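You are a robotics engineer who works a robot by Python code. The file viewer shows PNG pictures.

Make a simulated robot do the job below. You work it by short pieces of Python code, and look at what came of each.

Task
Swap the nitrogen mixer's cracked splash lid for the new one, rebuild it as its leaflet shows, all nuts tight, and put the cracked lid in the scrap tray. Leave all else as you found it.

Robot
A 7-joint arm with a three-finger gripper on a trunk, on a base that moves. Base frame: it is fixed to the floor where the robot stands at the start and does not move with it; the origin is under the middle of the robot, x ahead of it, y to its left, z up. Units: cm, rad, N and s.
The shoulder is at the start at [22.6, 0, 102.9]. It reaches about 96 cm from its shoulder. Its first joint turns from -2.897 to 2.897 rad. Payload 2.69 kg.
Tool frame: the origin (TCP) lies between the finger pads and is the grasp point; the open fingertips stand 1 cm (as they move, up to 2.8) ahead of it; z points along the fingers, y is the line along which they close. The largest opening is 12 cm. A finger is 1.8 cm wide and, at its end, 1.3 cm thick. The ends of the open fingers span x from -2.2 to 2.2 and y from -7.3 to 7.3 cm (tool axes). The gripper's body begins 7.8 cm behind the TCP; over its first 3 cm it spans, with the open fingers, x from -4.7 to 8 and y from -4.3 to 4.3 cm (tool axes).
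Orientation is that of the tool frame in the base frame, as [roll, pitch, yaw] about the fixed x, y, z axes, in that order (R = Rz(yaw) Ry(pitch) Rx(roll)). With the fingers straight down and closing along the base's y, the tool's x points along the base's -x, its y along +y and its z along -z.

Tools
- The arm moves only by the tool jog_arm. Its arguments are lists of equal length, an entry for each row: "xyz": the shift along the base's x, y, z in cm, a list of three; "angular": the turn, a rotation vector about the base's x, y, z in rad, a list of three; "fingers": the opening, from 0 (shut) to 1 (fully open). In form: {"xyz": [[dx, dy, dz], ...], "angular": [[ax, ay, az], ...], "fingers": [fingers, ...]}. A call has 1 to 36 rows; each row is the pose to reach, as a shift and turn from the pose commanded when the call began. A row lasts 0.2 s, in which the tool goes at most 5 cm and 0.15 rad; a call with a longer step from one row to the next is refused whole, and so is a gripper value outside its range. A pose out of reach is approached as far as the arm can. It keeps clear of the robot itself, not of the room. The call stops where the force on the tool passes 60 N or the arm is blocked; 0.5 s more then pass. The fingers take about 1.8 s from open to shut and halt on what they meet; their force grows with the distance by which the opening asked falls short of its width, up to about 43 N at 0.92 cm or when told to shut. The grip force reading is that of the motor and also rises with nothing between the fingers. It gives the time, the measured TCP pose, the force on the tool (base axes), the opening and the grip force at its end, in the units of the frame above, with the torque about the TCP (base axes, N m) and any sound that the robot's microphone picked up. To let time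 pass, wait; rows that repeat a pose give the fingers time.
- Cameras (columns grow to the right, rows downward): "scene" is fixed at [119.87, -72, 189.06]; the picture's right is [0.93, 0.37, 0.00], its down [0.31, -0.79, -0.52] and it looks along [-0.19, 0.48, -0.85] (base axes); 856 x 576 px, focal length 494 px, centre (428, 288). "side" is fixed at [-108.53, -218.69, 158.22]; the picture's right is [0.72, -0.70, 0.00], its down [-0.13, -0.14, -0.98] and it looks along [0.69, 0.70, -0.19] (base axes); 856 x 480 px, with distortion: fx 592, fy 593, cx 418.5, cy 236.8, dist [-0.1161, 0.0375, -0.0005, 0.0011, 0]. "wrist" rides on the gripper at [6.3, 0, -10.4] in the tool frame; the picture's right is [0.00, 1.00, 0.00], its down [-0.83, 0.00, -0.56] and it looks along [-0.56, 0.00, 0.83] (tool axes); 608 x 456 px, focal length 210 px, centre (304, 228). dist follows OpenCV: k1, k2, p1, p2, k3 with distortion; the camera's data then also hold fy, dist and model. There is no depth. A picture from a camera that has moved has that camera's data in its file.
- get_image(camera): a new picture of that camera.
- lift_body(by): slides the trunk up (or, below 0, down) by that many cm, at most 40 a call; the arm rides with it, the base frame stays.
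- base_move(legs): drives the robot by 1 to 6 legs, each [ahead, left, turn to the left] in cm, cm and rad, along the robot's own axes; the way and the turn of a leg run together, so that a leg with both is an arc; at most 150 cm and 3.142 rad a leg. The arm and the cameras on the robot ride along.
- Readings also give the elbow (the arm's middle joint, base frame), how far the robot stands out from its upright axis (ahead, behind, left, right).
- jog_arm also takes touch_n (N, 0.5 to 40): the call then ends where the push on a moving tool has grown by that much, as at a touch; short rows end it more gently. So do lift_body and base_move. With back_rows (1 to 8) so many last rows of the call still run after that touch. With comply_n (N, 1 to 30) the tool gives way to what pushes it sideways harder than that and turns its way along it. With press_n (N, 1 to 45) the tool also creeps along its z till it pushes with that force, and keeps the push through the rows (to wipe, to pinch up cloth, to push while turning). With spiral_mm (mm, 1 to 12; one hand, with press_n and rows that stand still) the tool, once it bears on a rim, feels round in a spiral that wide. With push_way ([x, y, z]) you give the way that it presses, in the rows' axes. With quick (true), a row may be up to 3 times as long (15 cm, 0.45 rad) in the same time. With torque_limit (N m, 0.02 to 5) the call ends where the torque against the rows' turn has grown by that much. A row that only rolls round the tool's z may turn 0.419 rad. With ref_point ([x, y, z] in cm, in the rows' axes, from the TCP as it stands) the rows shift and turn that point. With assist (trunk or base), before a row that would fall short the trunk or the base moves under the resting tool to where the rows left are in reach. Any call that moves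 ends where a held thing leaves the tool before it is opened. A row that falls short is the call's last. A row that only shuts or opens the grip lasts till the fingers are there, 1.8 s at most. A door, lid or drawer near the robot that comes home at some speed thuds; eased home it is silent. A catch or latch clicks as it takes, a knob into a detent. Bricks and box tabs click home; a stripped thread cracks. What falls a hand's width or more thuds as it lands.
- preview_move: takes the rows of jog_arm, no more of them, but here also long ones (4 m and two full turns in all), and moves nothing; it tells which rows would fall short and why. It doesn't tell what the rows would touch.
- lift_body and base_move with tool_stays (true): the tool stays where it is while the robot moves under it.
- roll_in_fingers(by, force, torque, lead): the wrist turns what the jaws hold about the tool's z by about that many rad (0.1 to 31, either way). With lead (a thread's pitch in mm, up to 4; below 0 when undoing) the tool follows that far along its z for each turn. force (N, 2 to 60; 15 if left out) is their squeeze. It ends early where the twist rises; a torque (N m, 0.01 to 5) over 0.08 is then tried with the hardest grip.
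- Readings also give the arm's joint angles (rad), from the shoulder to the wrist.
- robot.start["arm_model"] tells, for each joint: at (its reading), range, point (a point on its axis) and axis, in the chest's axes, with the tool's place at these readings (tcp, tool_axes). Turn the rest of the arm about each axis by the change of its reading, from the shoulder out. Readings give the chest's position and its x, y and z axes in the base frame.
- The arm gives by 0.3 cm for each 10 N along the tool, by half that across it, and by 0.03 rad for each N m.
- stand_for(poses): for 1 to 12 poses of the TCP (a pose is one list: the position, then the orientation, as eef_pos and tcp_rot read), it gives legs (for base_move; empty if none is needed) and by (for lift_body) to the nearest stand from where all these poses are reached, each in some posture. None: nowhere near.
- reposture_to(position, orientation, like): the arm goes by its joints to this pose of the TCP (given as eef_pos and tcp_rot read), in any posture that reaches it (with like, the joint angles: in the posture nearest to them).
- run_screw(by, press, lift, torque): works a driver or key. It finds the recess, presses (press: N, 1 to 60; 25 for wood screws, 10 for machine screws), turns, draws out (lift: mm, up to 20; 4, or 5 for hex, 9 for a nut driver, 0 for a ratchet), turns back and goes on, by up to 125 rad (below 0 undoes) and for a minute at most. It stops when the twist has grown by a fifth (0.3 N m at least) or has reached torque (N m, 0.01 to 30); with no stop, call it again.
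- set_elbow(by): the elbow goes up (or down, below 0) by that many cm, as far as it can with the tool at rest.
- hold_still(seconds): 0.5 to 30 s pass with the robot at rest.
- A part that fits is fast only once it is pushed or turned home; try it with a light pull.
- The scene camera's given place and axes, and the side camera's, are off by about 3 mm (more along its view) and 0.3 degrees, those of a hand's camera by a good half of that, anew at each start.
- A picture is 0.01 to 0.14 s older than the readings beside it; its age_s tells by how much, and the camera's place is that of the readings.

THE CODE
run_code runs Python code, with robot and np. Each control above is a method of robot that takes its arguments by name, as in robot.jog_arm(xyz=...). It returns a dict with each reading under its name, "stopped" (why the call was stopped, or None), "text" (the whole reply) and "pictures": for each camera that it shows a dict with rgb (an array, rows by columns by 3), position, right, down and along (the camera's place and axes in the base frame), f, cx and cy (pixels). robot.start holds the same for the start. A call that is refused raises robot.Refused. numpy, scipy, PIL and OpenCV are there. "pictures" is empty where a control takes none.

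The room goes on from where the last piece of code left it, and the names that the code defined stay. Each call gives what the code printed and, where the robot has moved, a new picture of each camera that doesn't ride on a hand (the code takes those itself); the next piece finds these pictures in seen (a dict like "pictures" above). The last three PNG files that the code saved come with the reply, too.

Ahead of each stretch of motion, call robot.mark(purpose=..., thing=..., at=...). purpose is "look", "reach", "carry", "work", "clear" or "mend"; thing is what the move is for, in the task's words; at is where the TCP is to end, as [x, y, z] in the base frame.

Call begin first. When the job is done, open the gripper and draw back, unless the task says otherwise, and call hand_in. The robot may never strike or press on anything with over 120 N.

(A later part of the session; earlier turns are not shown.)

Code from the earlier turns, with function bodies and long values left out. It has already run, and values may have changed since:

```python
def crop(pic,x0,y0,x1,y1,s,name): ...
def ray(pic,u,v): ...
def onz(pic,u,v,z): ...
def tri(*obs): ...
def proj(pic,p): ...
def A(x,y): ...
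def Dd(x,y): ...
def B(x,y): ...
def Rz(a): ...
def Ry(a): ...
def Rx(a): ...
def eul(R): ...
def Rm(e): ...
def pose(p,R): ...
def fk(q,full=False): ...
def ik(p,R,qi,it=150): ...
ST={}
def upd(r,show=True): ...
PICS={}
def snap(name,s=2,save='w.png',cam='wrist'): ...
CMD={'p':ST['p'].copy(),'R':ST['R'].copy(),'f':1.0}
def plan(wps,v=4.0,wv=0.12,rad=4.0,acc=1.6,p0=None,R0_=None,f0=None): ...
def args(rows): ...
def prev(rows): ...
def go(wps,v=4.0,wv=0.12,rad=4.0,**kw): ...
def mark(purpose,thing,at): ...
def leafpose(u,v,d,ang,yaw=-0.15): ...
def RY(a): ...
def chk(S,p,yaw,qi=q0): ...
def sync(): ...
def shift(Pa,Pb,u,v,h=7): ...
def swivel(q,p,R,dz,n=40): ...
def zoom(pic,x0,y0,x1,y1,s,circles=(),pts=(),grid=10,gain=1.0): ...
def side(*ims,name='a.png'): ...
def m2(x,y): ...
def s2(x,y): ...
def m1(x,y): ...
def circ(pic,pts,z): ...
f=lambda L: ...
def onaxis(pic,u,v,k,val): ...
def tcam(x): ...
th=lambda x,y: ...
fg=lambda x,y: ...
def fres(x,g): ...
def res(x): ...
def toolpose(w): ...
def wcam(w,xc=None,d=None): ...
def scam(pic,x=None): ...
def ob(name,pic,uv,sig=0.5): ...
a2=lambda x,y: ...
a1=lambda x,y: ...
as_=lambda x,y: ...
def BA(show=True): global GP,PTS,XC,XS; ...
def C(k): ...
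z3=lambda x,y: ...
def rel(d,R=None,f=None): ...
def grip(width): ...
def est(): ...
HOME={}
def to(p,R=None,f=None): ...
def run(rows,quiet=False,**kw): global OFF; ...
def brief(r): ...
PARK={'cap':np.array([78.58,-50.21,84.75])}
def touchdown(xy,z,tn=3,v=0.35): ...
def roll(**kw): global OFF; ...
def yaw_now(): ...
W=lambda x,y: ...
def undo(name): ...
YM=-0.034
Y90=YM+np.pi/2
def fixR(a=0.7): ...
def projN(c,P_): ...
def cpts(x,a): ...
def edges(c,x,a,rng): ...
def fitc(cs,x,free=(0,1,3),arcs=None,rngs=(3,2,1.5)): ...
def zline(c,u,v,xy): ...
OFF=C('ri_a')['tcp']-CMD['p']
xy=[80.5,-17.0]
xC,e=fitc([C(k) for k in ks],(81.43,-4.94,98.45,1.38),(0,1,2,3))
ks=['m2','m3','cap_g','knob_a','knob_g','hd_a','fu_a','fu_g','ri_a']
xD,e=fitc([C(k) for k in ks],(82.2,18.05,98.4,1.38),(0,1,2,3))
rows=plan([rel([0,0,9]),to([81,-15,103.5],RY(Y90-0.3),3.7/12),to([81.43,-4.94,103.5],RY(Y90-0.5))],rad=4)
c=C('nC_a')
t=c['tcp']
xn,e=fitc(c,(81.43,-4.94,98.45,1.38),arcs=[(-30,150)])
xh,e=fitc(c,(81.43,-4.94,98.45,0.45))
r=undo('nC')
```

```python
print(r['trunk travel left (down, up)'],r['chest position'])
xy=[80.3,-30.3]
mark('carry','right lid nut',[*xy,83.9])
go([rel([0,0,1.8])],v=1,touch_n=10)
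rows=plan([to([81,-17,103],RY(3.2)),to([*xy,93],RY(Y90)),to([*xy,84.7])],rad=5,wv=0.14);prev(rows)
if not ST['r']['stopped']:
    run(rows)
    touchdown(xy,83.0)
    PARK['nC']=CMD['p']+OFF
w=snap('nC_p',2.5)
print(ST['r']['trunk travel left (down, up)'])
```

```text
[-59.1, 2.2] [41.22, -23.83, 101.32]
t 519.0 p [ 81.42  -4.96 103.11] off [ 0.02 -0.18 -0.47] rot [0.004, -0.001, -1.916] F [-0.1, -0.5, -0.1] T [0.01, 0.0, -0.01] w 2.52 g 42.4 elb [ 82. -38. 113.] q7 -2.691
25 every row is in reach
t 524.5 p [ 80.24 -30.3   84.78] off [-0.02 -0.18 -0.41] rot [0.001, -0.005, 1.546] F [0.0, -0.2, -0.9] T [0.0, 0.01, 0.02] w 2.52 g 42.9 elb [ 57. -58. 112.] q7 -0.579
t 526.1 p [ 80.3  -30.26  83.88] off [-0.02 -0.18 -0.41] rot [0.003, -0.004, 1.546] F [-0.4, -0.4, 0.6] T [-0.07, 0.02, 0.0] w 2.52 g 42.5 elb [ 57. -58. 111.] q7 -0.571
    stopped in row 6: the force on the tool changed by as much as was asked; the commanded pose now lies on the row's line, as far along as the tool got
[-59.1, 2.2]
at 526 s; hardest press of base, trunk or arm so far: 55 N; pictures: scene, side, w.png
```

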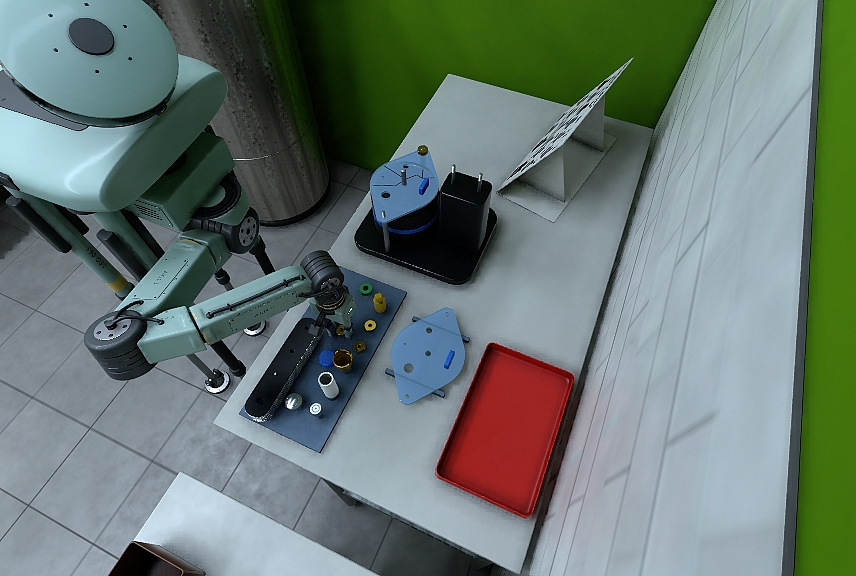

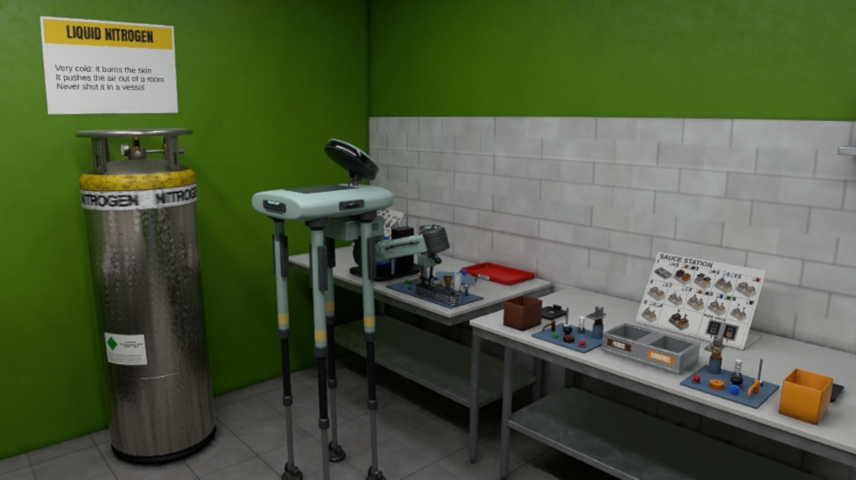

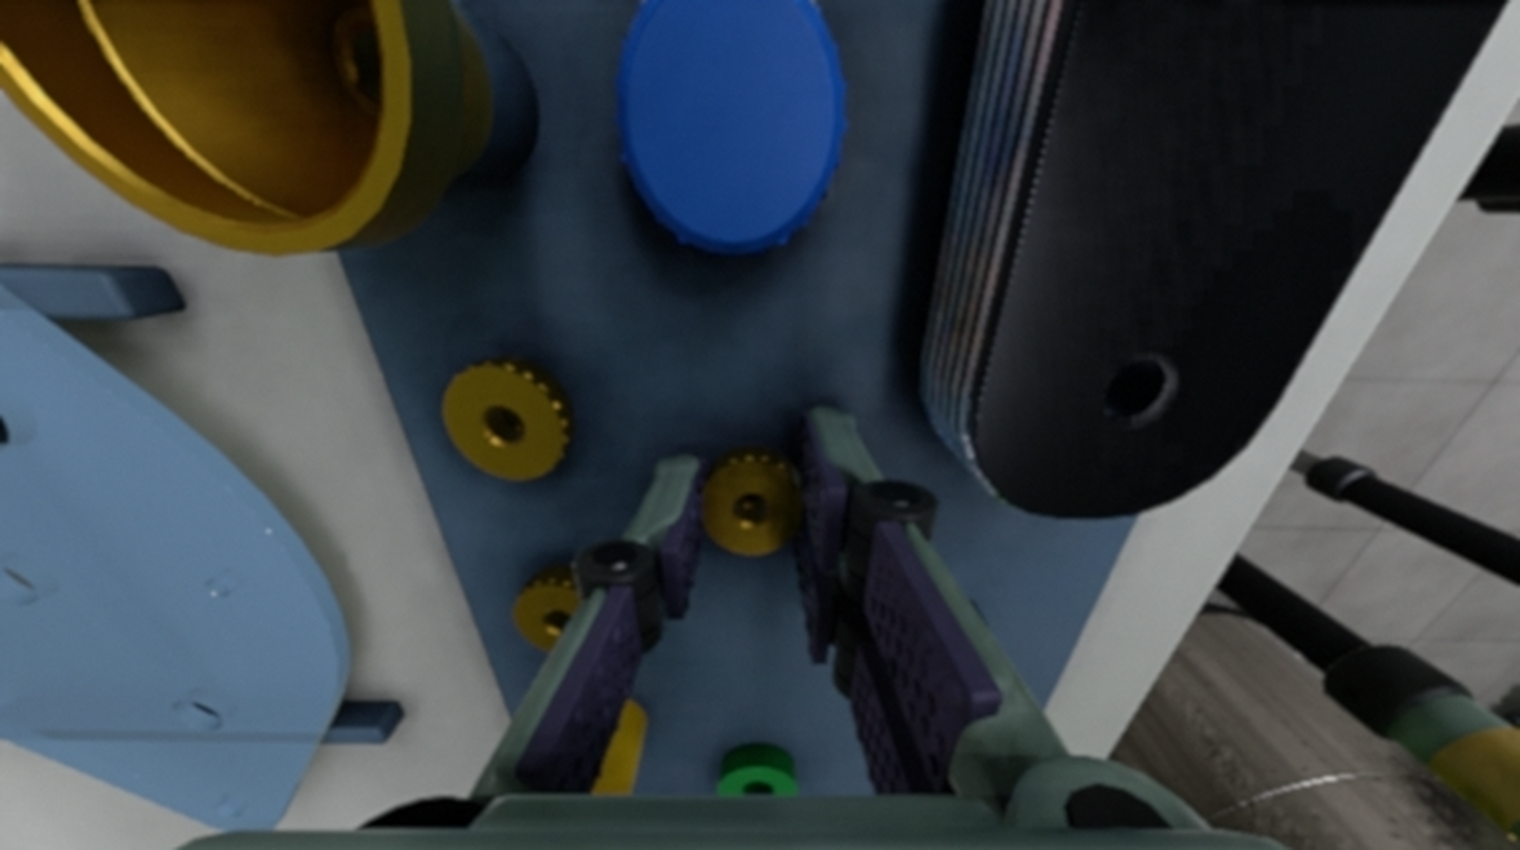

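```python
mark('clear','right lid nut',[*xy,90])
grip(3.8)
fixR(0.8)
mark('reach','left lid nut',[82.24,18.02,100.2])
rows=plan([rel([0,0,9]),to([81,-12,106],RY(Y90-0.1)),to([82,11,106.5],RY(Y90-0.3)),to([82.24,18.02,103.5],RY(Y90-0.3))],rad=5)
prev(rows);run(rows)
w=snap('nD_a',2.5)
c=C('nD_a');t=c['tcp']
xn,e=fitc(c,(82.24,18.02,98.4,1.35),(0,1),arcs=[(-20,160)]);print(xn,e,t,xn[:3]-t)
zoom(c,275,155,330,210,16,circles=[xn],gain=1.3).save('a.png')
```

```text
t 527.1 p [ 80.3  -30.26  83.88] off [-0.02 -0.17 -0.41] rot [0.003, -0.004, 1.546] F [-0.6, -0.4, -0.2] T [0.02, 0.02, 0.0] w 3.8 g 0.1 elb [ 57. -58. 111.] q7 -0.571
    mean force: [0.0, -0.03, -0.07]
18 every row is in reach
t 531.2 p [ 82.15  18.01 103.56] off [-0.08 -0.17 -0.37] rot [-0.004, 0.005, 1.235] F [-0.2, -0.9, 0.1] T [0.01, -0.02, -0.01] w 3.84 g 0.1 elb [ 83. -17. 118.] q7 0.431
[82.12 18.06 98.4   1.35] 0.13 [ 82.15  18.01 103.56] [-0.03  0.04 -5.16]
at 531 s; hardest press of base, trunk or arm so far: 55 N; pictures: scene, side, w.png, a.png
```

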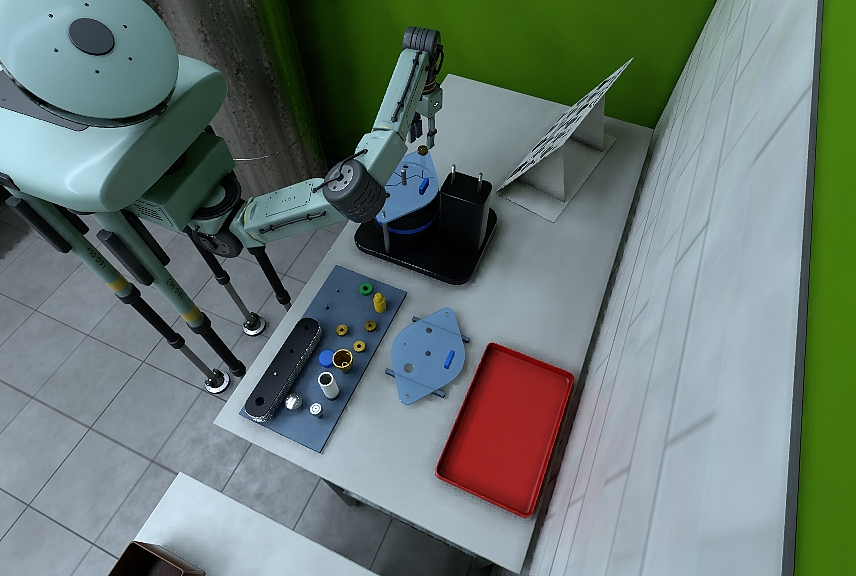

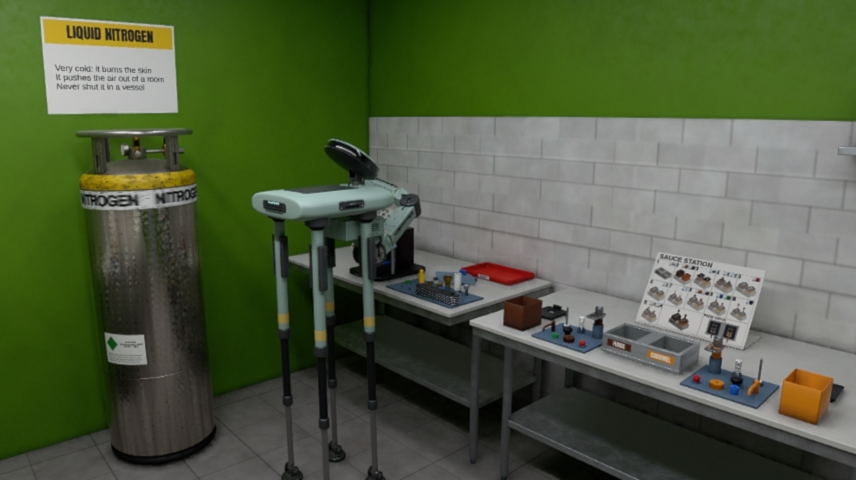

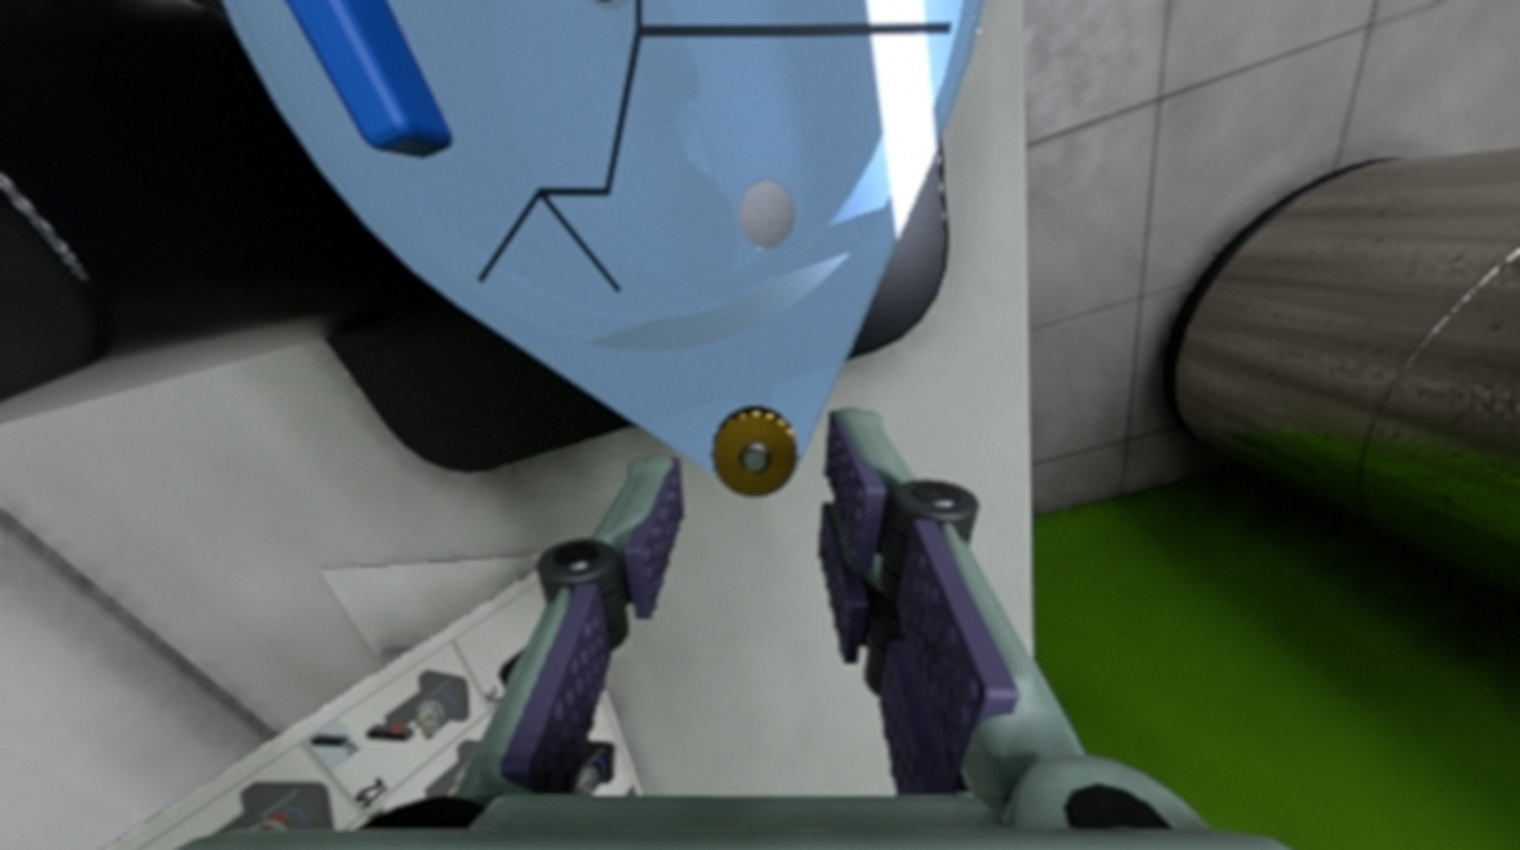

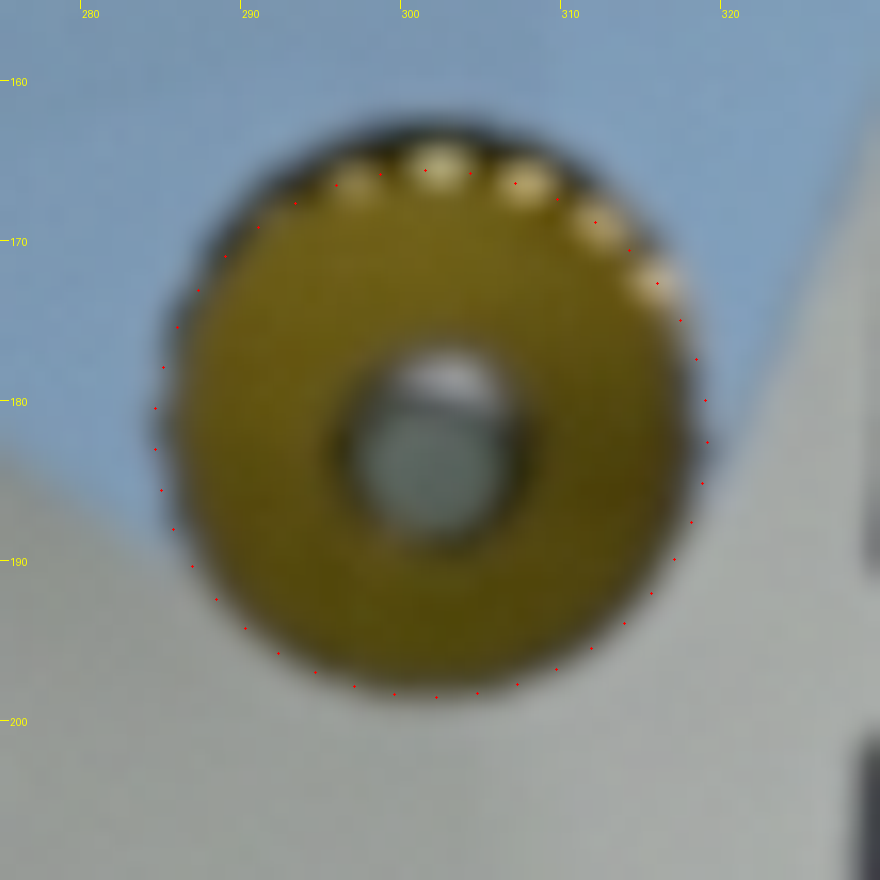

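```python
fixR(0.6)
go([rel([-0.02,0.03,-3.35],RY(Y90-0.3))],v=2)
snap('nD_0',save=None)
mark('work','left lid nut',ST['pm'])
r=undo('nD')
w=snap('nD_3',2.5)
print(r['trunk travel left (down, up)'])
```

```text
t 532.5 p [ 82.26  18.07 100.2 ] off [-0.05 -0.16 -0.37] rot [-0.004, 0.004, 1.235] F [-0.3, 0.4, 0.4] T [0.03, -0.01, 0.0] w 3.82 g 0.1 elb [ 84. -17. 117.] q7 0.459
t 604.0 p [ 82.15  17.96 100.43] off [-0.05 -0.16 -0.37] rot [-0.009, 0.0, -1.904] F [-1.2, 0.2, 0.9] T [-0.01, 0.01, 0.0] w 3.82 g 0.0 elb [ 86. -14. 108.] q7 -2.601
    mean force: [0.03, 0.04, -0.1]
    fingers rolled: -18.85
    strokes: 7
total 18.85
t 644.5 p [ 82.16  17.95 101.  ] off [-0.05 -0.16 -0.37] rot [-0.0, -0.008, -1.905] F [-0.2, 0.4, -0.4] T [0.01, 0.01, 0.02] w 2.49 g 42.9 elb [ 85. -15. 111.] q7 -2.613
    fingers rolled: -9.425
    strokes: 4
    stopped: it has come off its thread and is still held
total 28.275000000000002
[-60.0, 1.3]
at 644 s; hardest press of base, trunk or arm so far: 55 N; pictures: scene, side, w.png
```

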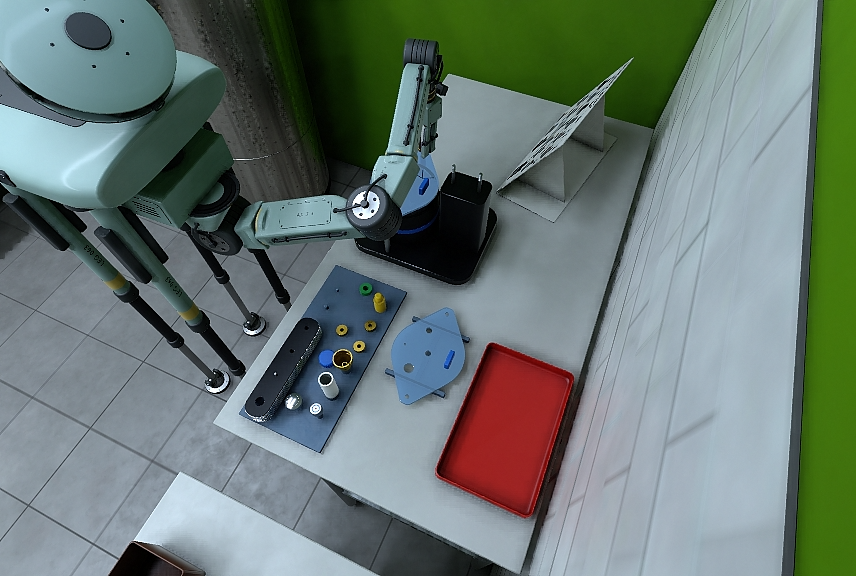

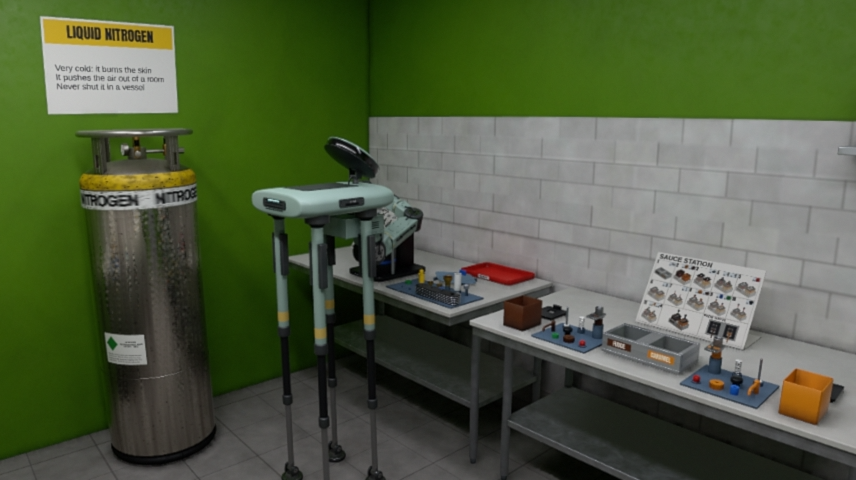

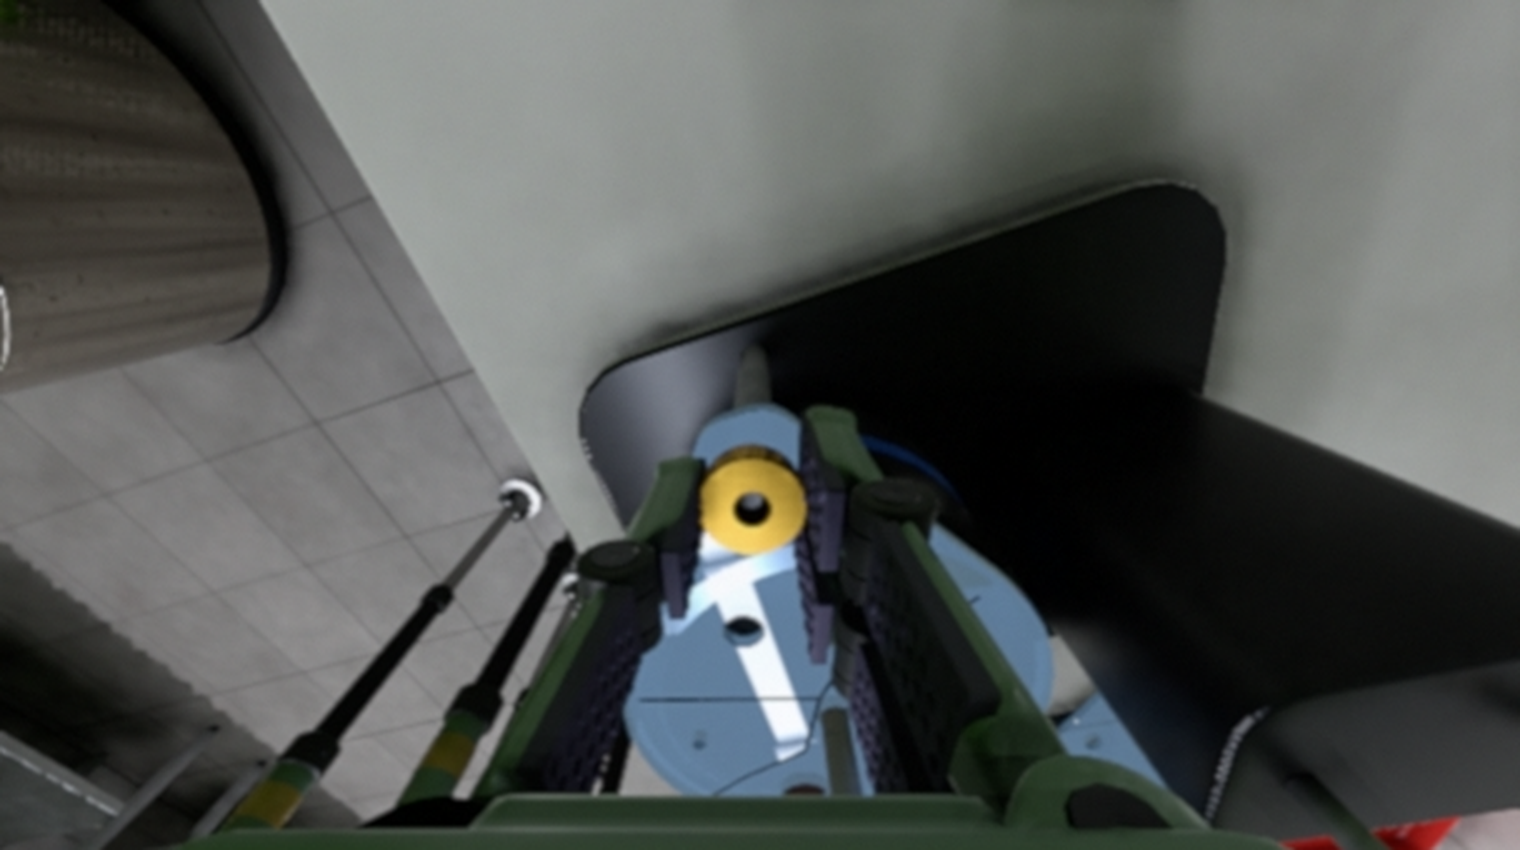

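```python
xy=[80.3,-23.7]
mark('carry','left lid nut',[*xy,83.9])
go([rel([0,0,1.8])],v=1,touch_n=10)
rows=plan([to([82,14.5,106.5],RY(4.1)),to([81,-13,106],RY(2.6)),to([*xy,95],RY(Y90)),to([*xy,84.7])],rad=4,wv=0.14);prev(rows)
if not ST['r']['stopped']:
    run(rows)
    touchdown(xy,83.0)
    PARK['nD']=CMD['p']+OFF
w=snap('nD_p',2.5)
S5=robot.get_image(camera='scene')['pictures']['scene']
```

```text
t 645.9 p [ 82.14  17.97 102.86] off [-0.06 -0.15 -0.35] rot [-0.0, -0.008, -1.905] F [0.5, 0.6, -1.2] T [0.03, -0.01, 0.05] w 2.49 g 42.2 elb [ 84. -16. 114.] q7 -2.637
26 every row is in reach
t 651.4 p [ 80.31 -23.6   84.83] off [-0.05 -0.08 -0.26] rot [0.002, 0.002, 1.542] F [0.5, -0.6, -1.5] T [0.01, -0.01, -0.03] w 2.49 g 42.5 elb [ 64. -56. 112.] q7 -0.332
t 653.2 p [ 80.21 -23.76  83.69] off [-0.05 -0.08 -0.26] rot [0.002, 0.002, 1.542] F [0.3, -0.6, 1.3] T [0.02, 0.01, -0.04] w 2.49 g 43.1 elb [ 65. -56. 111.] q7 -0.328
    stopped in row 6: the force on the tool changed by as much as was asked; the commanded pose now lies on the row's line, as far along as the tool got
at 653 s; hardest press of base, trunk or arm so far: 55 N; pictures: scene, side, w.png
```

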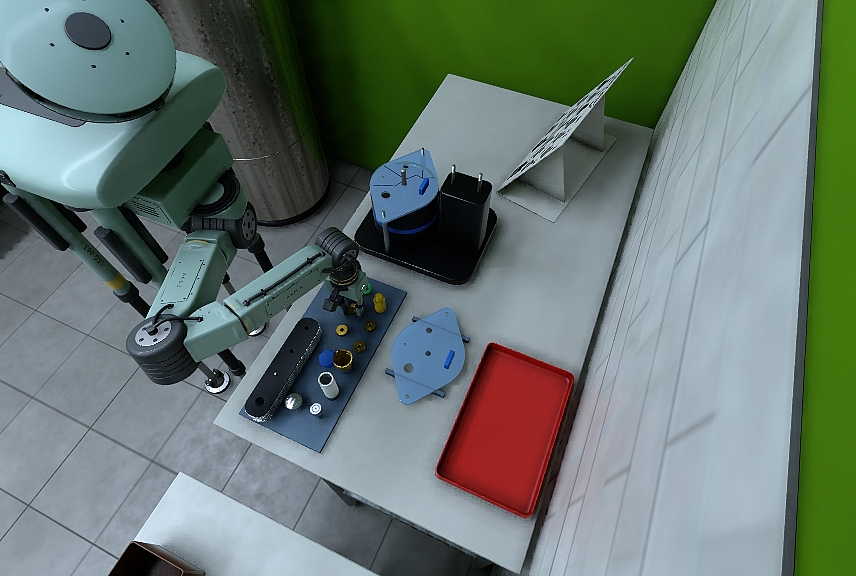

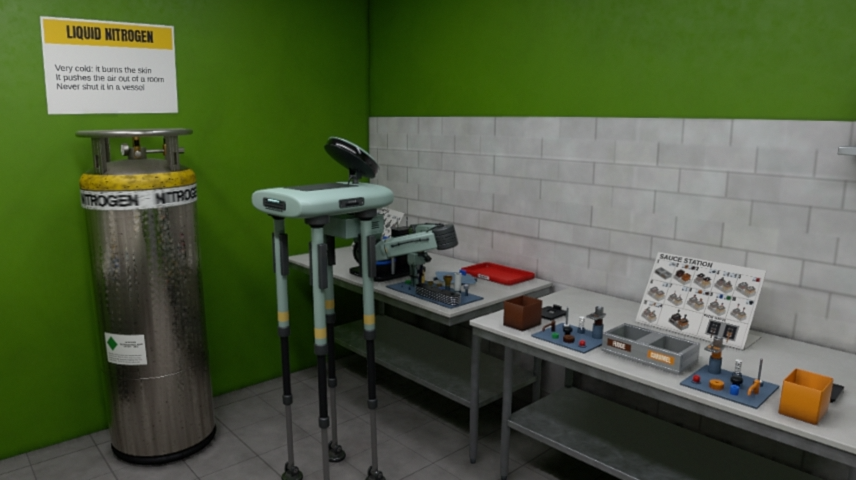

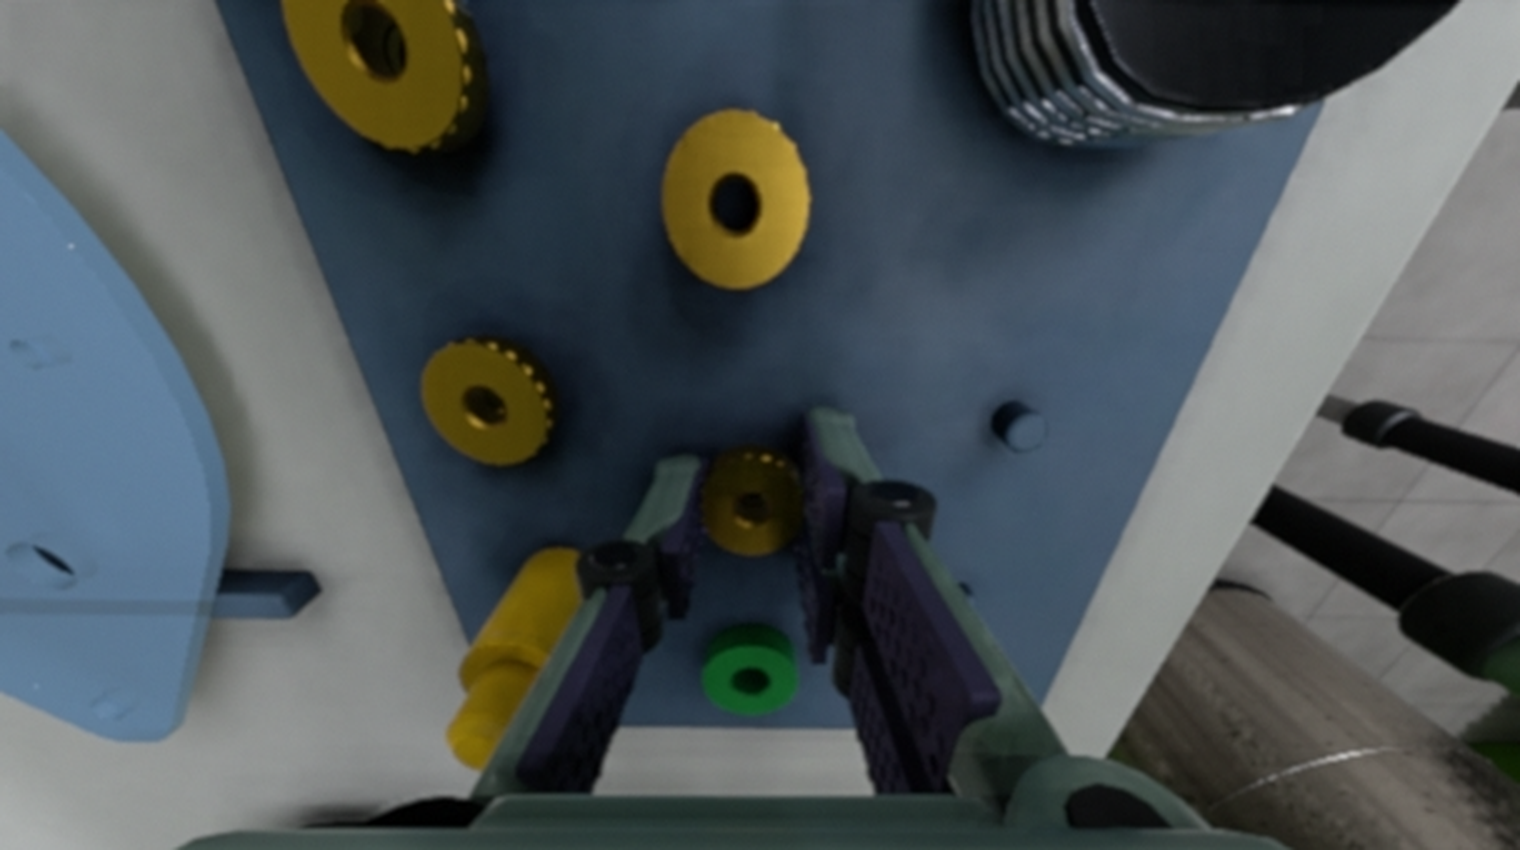

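```python
def boxpts(cx,cy,yaw,lx,ly,z0,z1):
    Rr=Rz(yaw);return [np.array([cx,cy,0])+Rr@np.array([sx*lx/2,sy*ly/2,0])+[0,0,z] for z in(z0,z1) for sx in(-1,1) for sy in(-1,1)]
bp=boxpts(87.55,6.35,YM,1.0,4.5,97.05,99.2)
side(zoom(C('ri_g'),185,155,250,245,8,pts=bp),zoom(C('ri_up'),220,135,265,200,10,pts=bp),zoom(C('pr_g'),80,160,160,245,7,pts=bp),name='a.png')
zoom(scam(S5),405,165,450,205,20,pts=bp+[(92.2,2.0,102.4),(92.4,10.2,102.4)],gain=1.3).save('b.png')
c=C('ri_a');print(onz(c,290/2.5,350/2.5,102.45),onz(c,400/2.5,575/2.5,102.45))
```

```text
[ 92.73   2.65 102.45] [ 92.79   9.19 102.45]
at 653 s; hardest press of base, trunk or arm so far: 55 N; pictures: a.png, b.png
```

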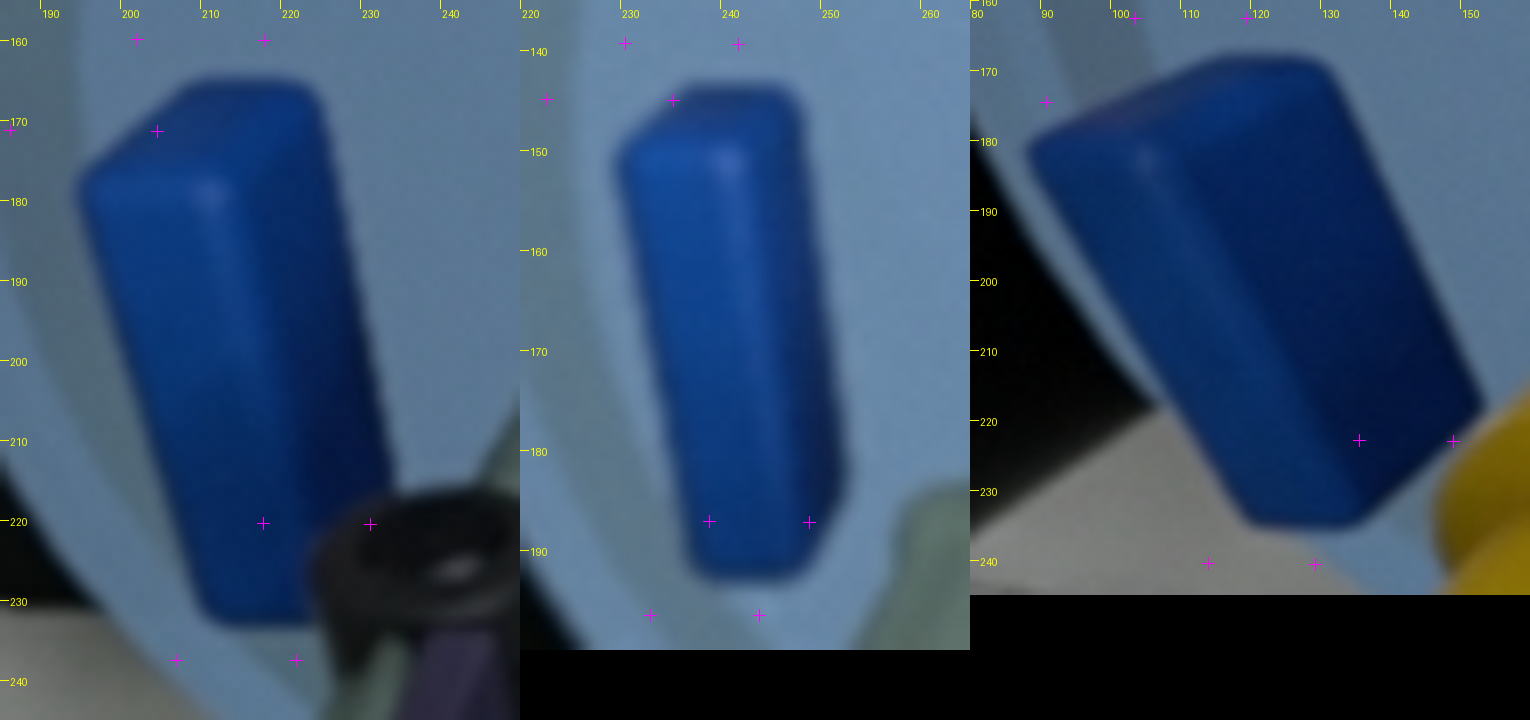

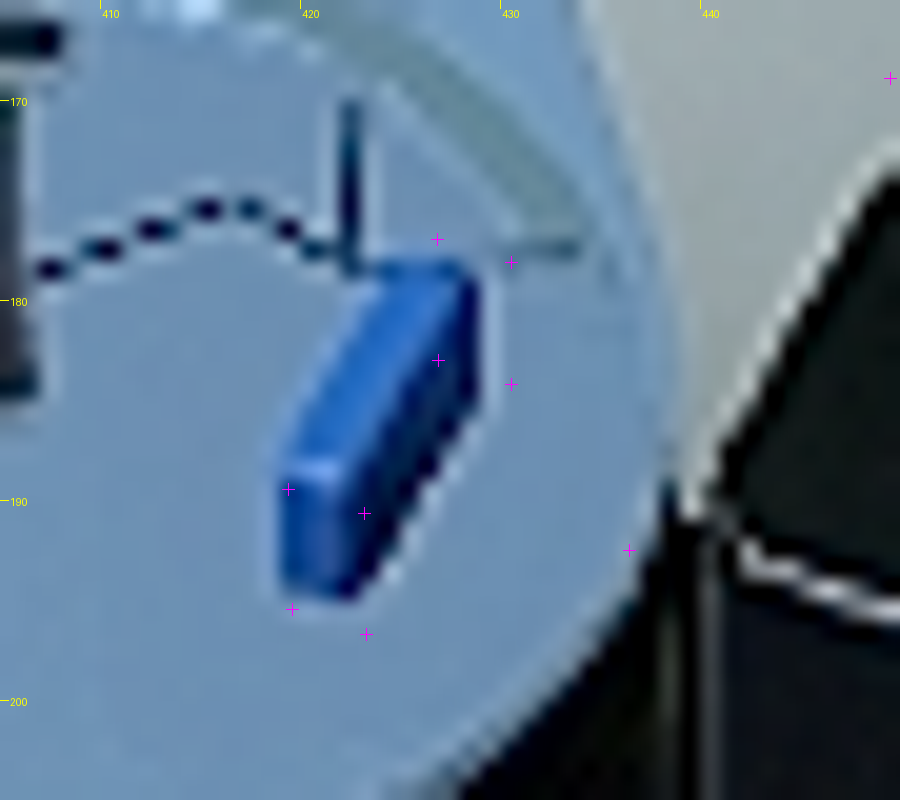

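```python
print(list(PICS.keys()))
print(CMD, OFF, ST.keys())
print(PARK); print(HOME)
sc=robot.get_image(camera='scene')
from PIL import Image
Image.fromarray(sc['pictures']['scene']['rgb']).resize((1712,1152),Image.LANCZOS).save('s.png')
```

```text
['m0', 'L1', 'L2', 'm1', 'm2', 'm3', 'cap_g', 'cap_up', 'c3a', 'c3b', '_', 'knob_a', 'knob_g', 'knob_up', 'knob_p', 'nA_a', 'nA_0', 'nA_1', 'nA_2', 'nA_3', 'nA_up', 'nA_p', 'nB_a', 'nB_0', 'nB_3', 'nB_p', 'hd_a', 'hd_g', 'hd_up', 'hd_p0', 'hd_p', 'hd_rel', 'fu_a', 'fu_g', 'fu_up', 'fu_b', 'fu_p', 'tu_a', 'tu_g', 'tu_up', 'tu_b', 'tu_p', 'pr_a', 'pr_g', 'pr_up', 'pr_b', 'pr_p', 'co_a', 'co_g', 'co_up', 'co_b', 'co_p', 'ri_a', 'ri_g', 'ri_up', 'ri_p', 'nC_a', 'nC_0', 'nC_3', 'nC_p', 'nD_a', 'nD_0', 'nD_3', 'nD_p']
{'p': array([ 80.35, -23.59,  83.94]), 'R': array([[-0.03, -1.  ,  0.  ],
       [-1.  ,  0.03,  0.  ],
       [-0.  ,  0.  , -1.  ]]), 'f': 0.0} [-0.05 -0.08 -0.26] dict_keys(['r', 'p', 'R', 'q', 'w', 'pm', 'Rm'])
{'cap': array([ 78.58, -50.21,  84.75]), 'knob': array([ 80.51, -37.97,  83.74]), 'nA': array([ 86.28, -26.49,  83.75]), 'nB': array([ 86.31, -32.48,  83.95]), 'head': array([ 72.91, -43.5 ,  84.75]), 'funnel': array([ 85.54, -38.49,  88.36]), 'tube': array([ 85.3 , -45.1 ,  88.94]), 'probe': array([ 85.  , -50.52,  87.17]), 'coupling': array([ 86.16, -20.5 ,  84.96]), 'ring': array([ 80.52, -17.01,  83.63]), 'nC': array([ 80.28, -30.3 ,  83.88]), 'nD': array([ 80.3 , -23.67,  83.68])}
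{'cap': (array([ 81.81,   6.5 , 109.38]), array([ 81.76,   6.65, 109.42])), 'knob': (array([ 88.39,   6.28, 109.57]), array([ 88.38,   6.32, 109.6 ])), 'head': (array([ 91.48,   6.16, 106.56]), array([[-1.  ,  0.03,  0.01],
       [ 0.03,  1.  ,  0.  ],
       [-0.01,  0.  , -1.  ]])), 'funnel': (array([ 79.69,  12.09, 102.2 ]), array([[-0.03, -1.  ,  0.  ],
       [-1.  ,  0.03,  0.  ],
       [-0.  , -0.  , -1.  ]])), 'tube': (array([ 78.89,   1.3 , 103.68]), array([[-0.03, -1.  ,  0.  ],
       [-1.  ,  0.03,  0.  ],
       [-0.  , -0.  , -1.  ]])), 'probe': (array([75.69,  6.65, 99.88]), array([[-0.04, -1.  , -0.  ],
       [-1.  ,  0.04,  0.  ],
       [-0.  ,  0.  , -1.  ]])), 'coupling': (array([ 81.89,   6.65, 102.26]), array([[-0.04, -1.  , -0.  ],
       [-1.  ,  0.04,  0.  ],
       [-0.  ,  0.  , -1.  ]])), 'ring': (array([ 81.81,   6.59, 100.03]), array([[-0.03, -1.  , -0.  ],
       [-1.  ,  0.03,  0.  ],
       [-0.  ,  0.  , -1.  ]]))}
at 653 s; hardest press of base, trunk or arm so far: 55 N; pictures: s.png
```

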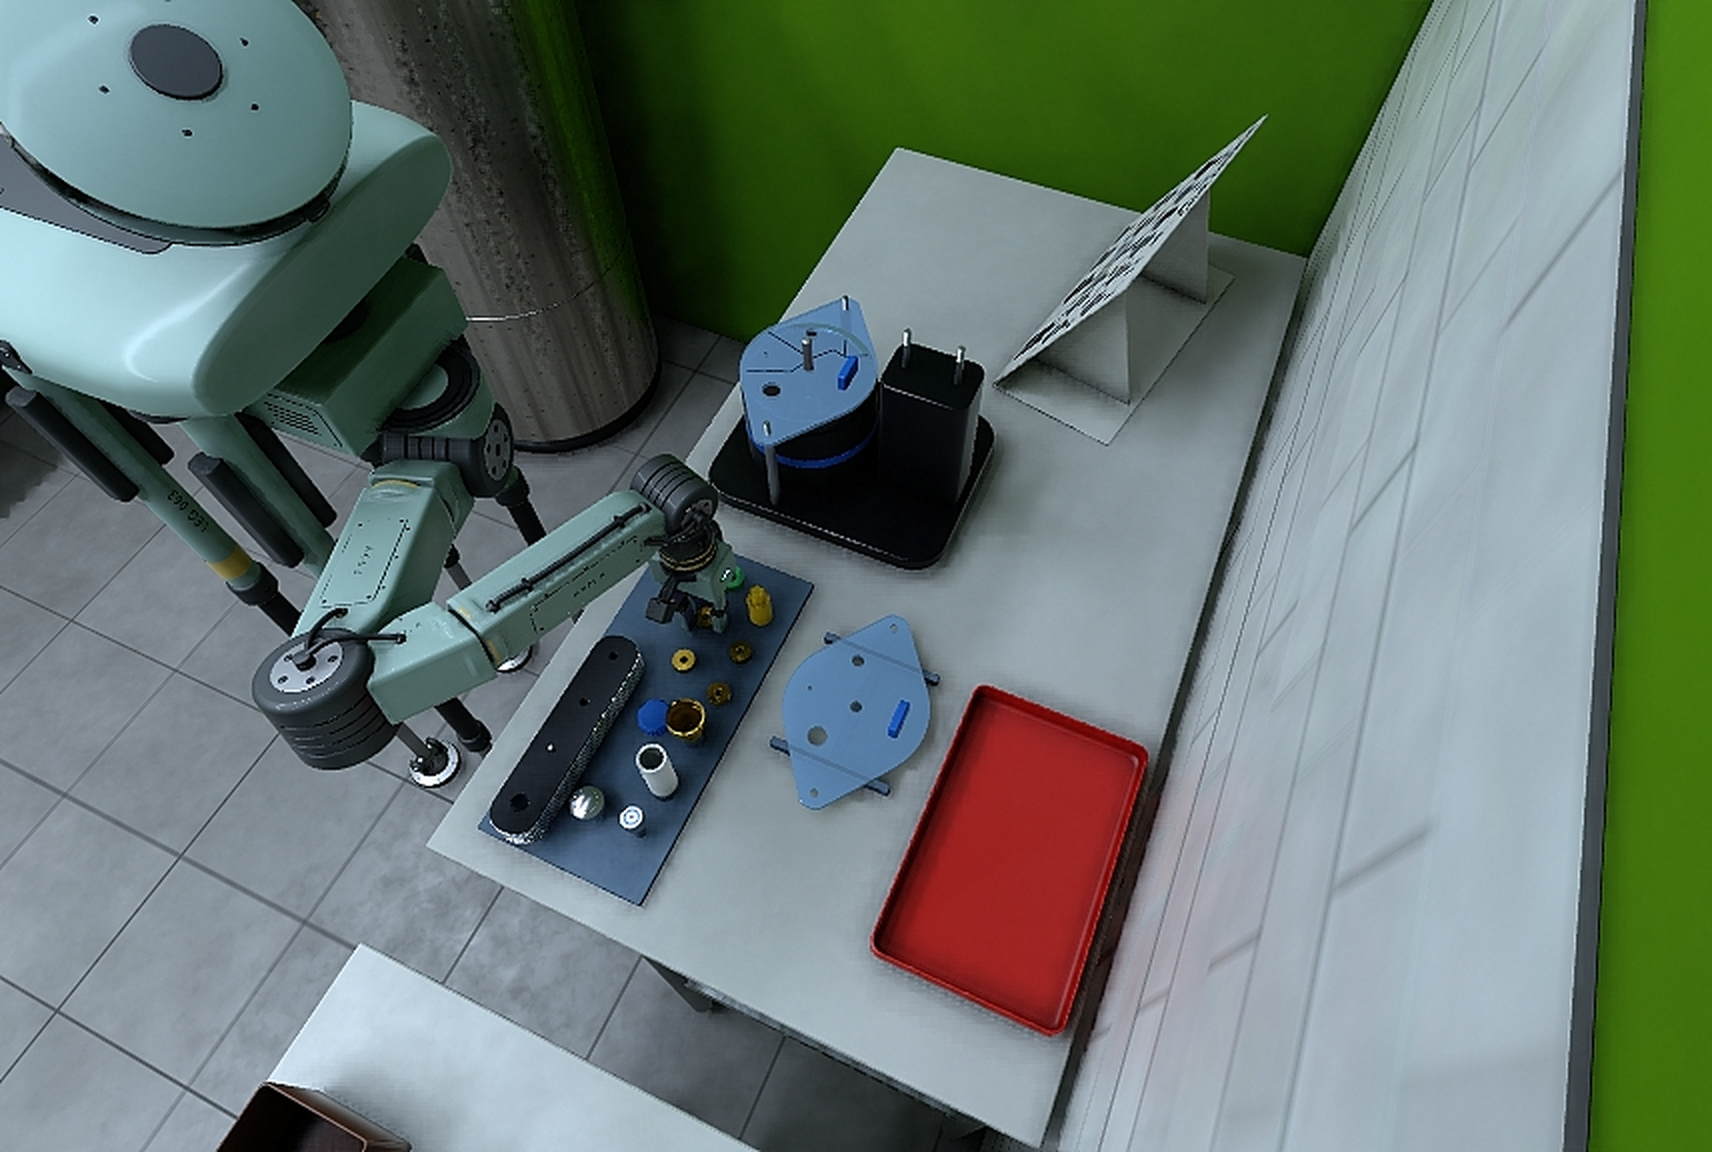

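```python
SC=scam(sc['pictures']['scene'])
side(zoom(SC,370,290,490,420,7),zoom(SC,425,330,590,530,4.5),name='a.png')
side(zoom(C('nB_p'),0,0,608,340,2,grid=20),name='b.png')
side(zoom(C('co_b'),0,0,608,340,2,grid=20),name='c.png')
```

```text
at 653 s; hardest press of base, trunk or arm so far: 55 N; pictures: a.png, b.png, c.png
```

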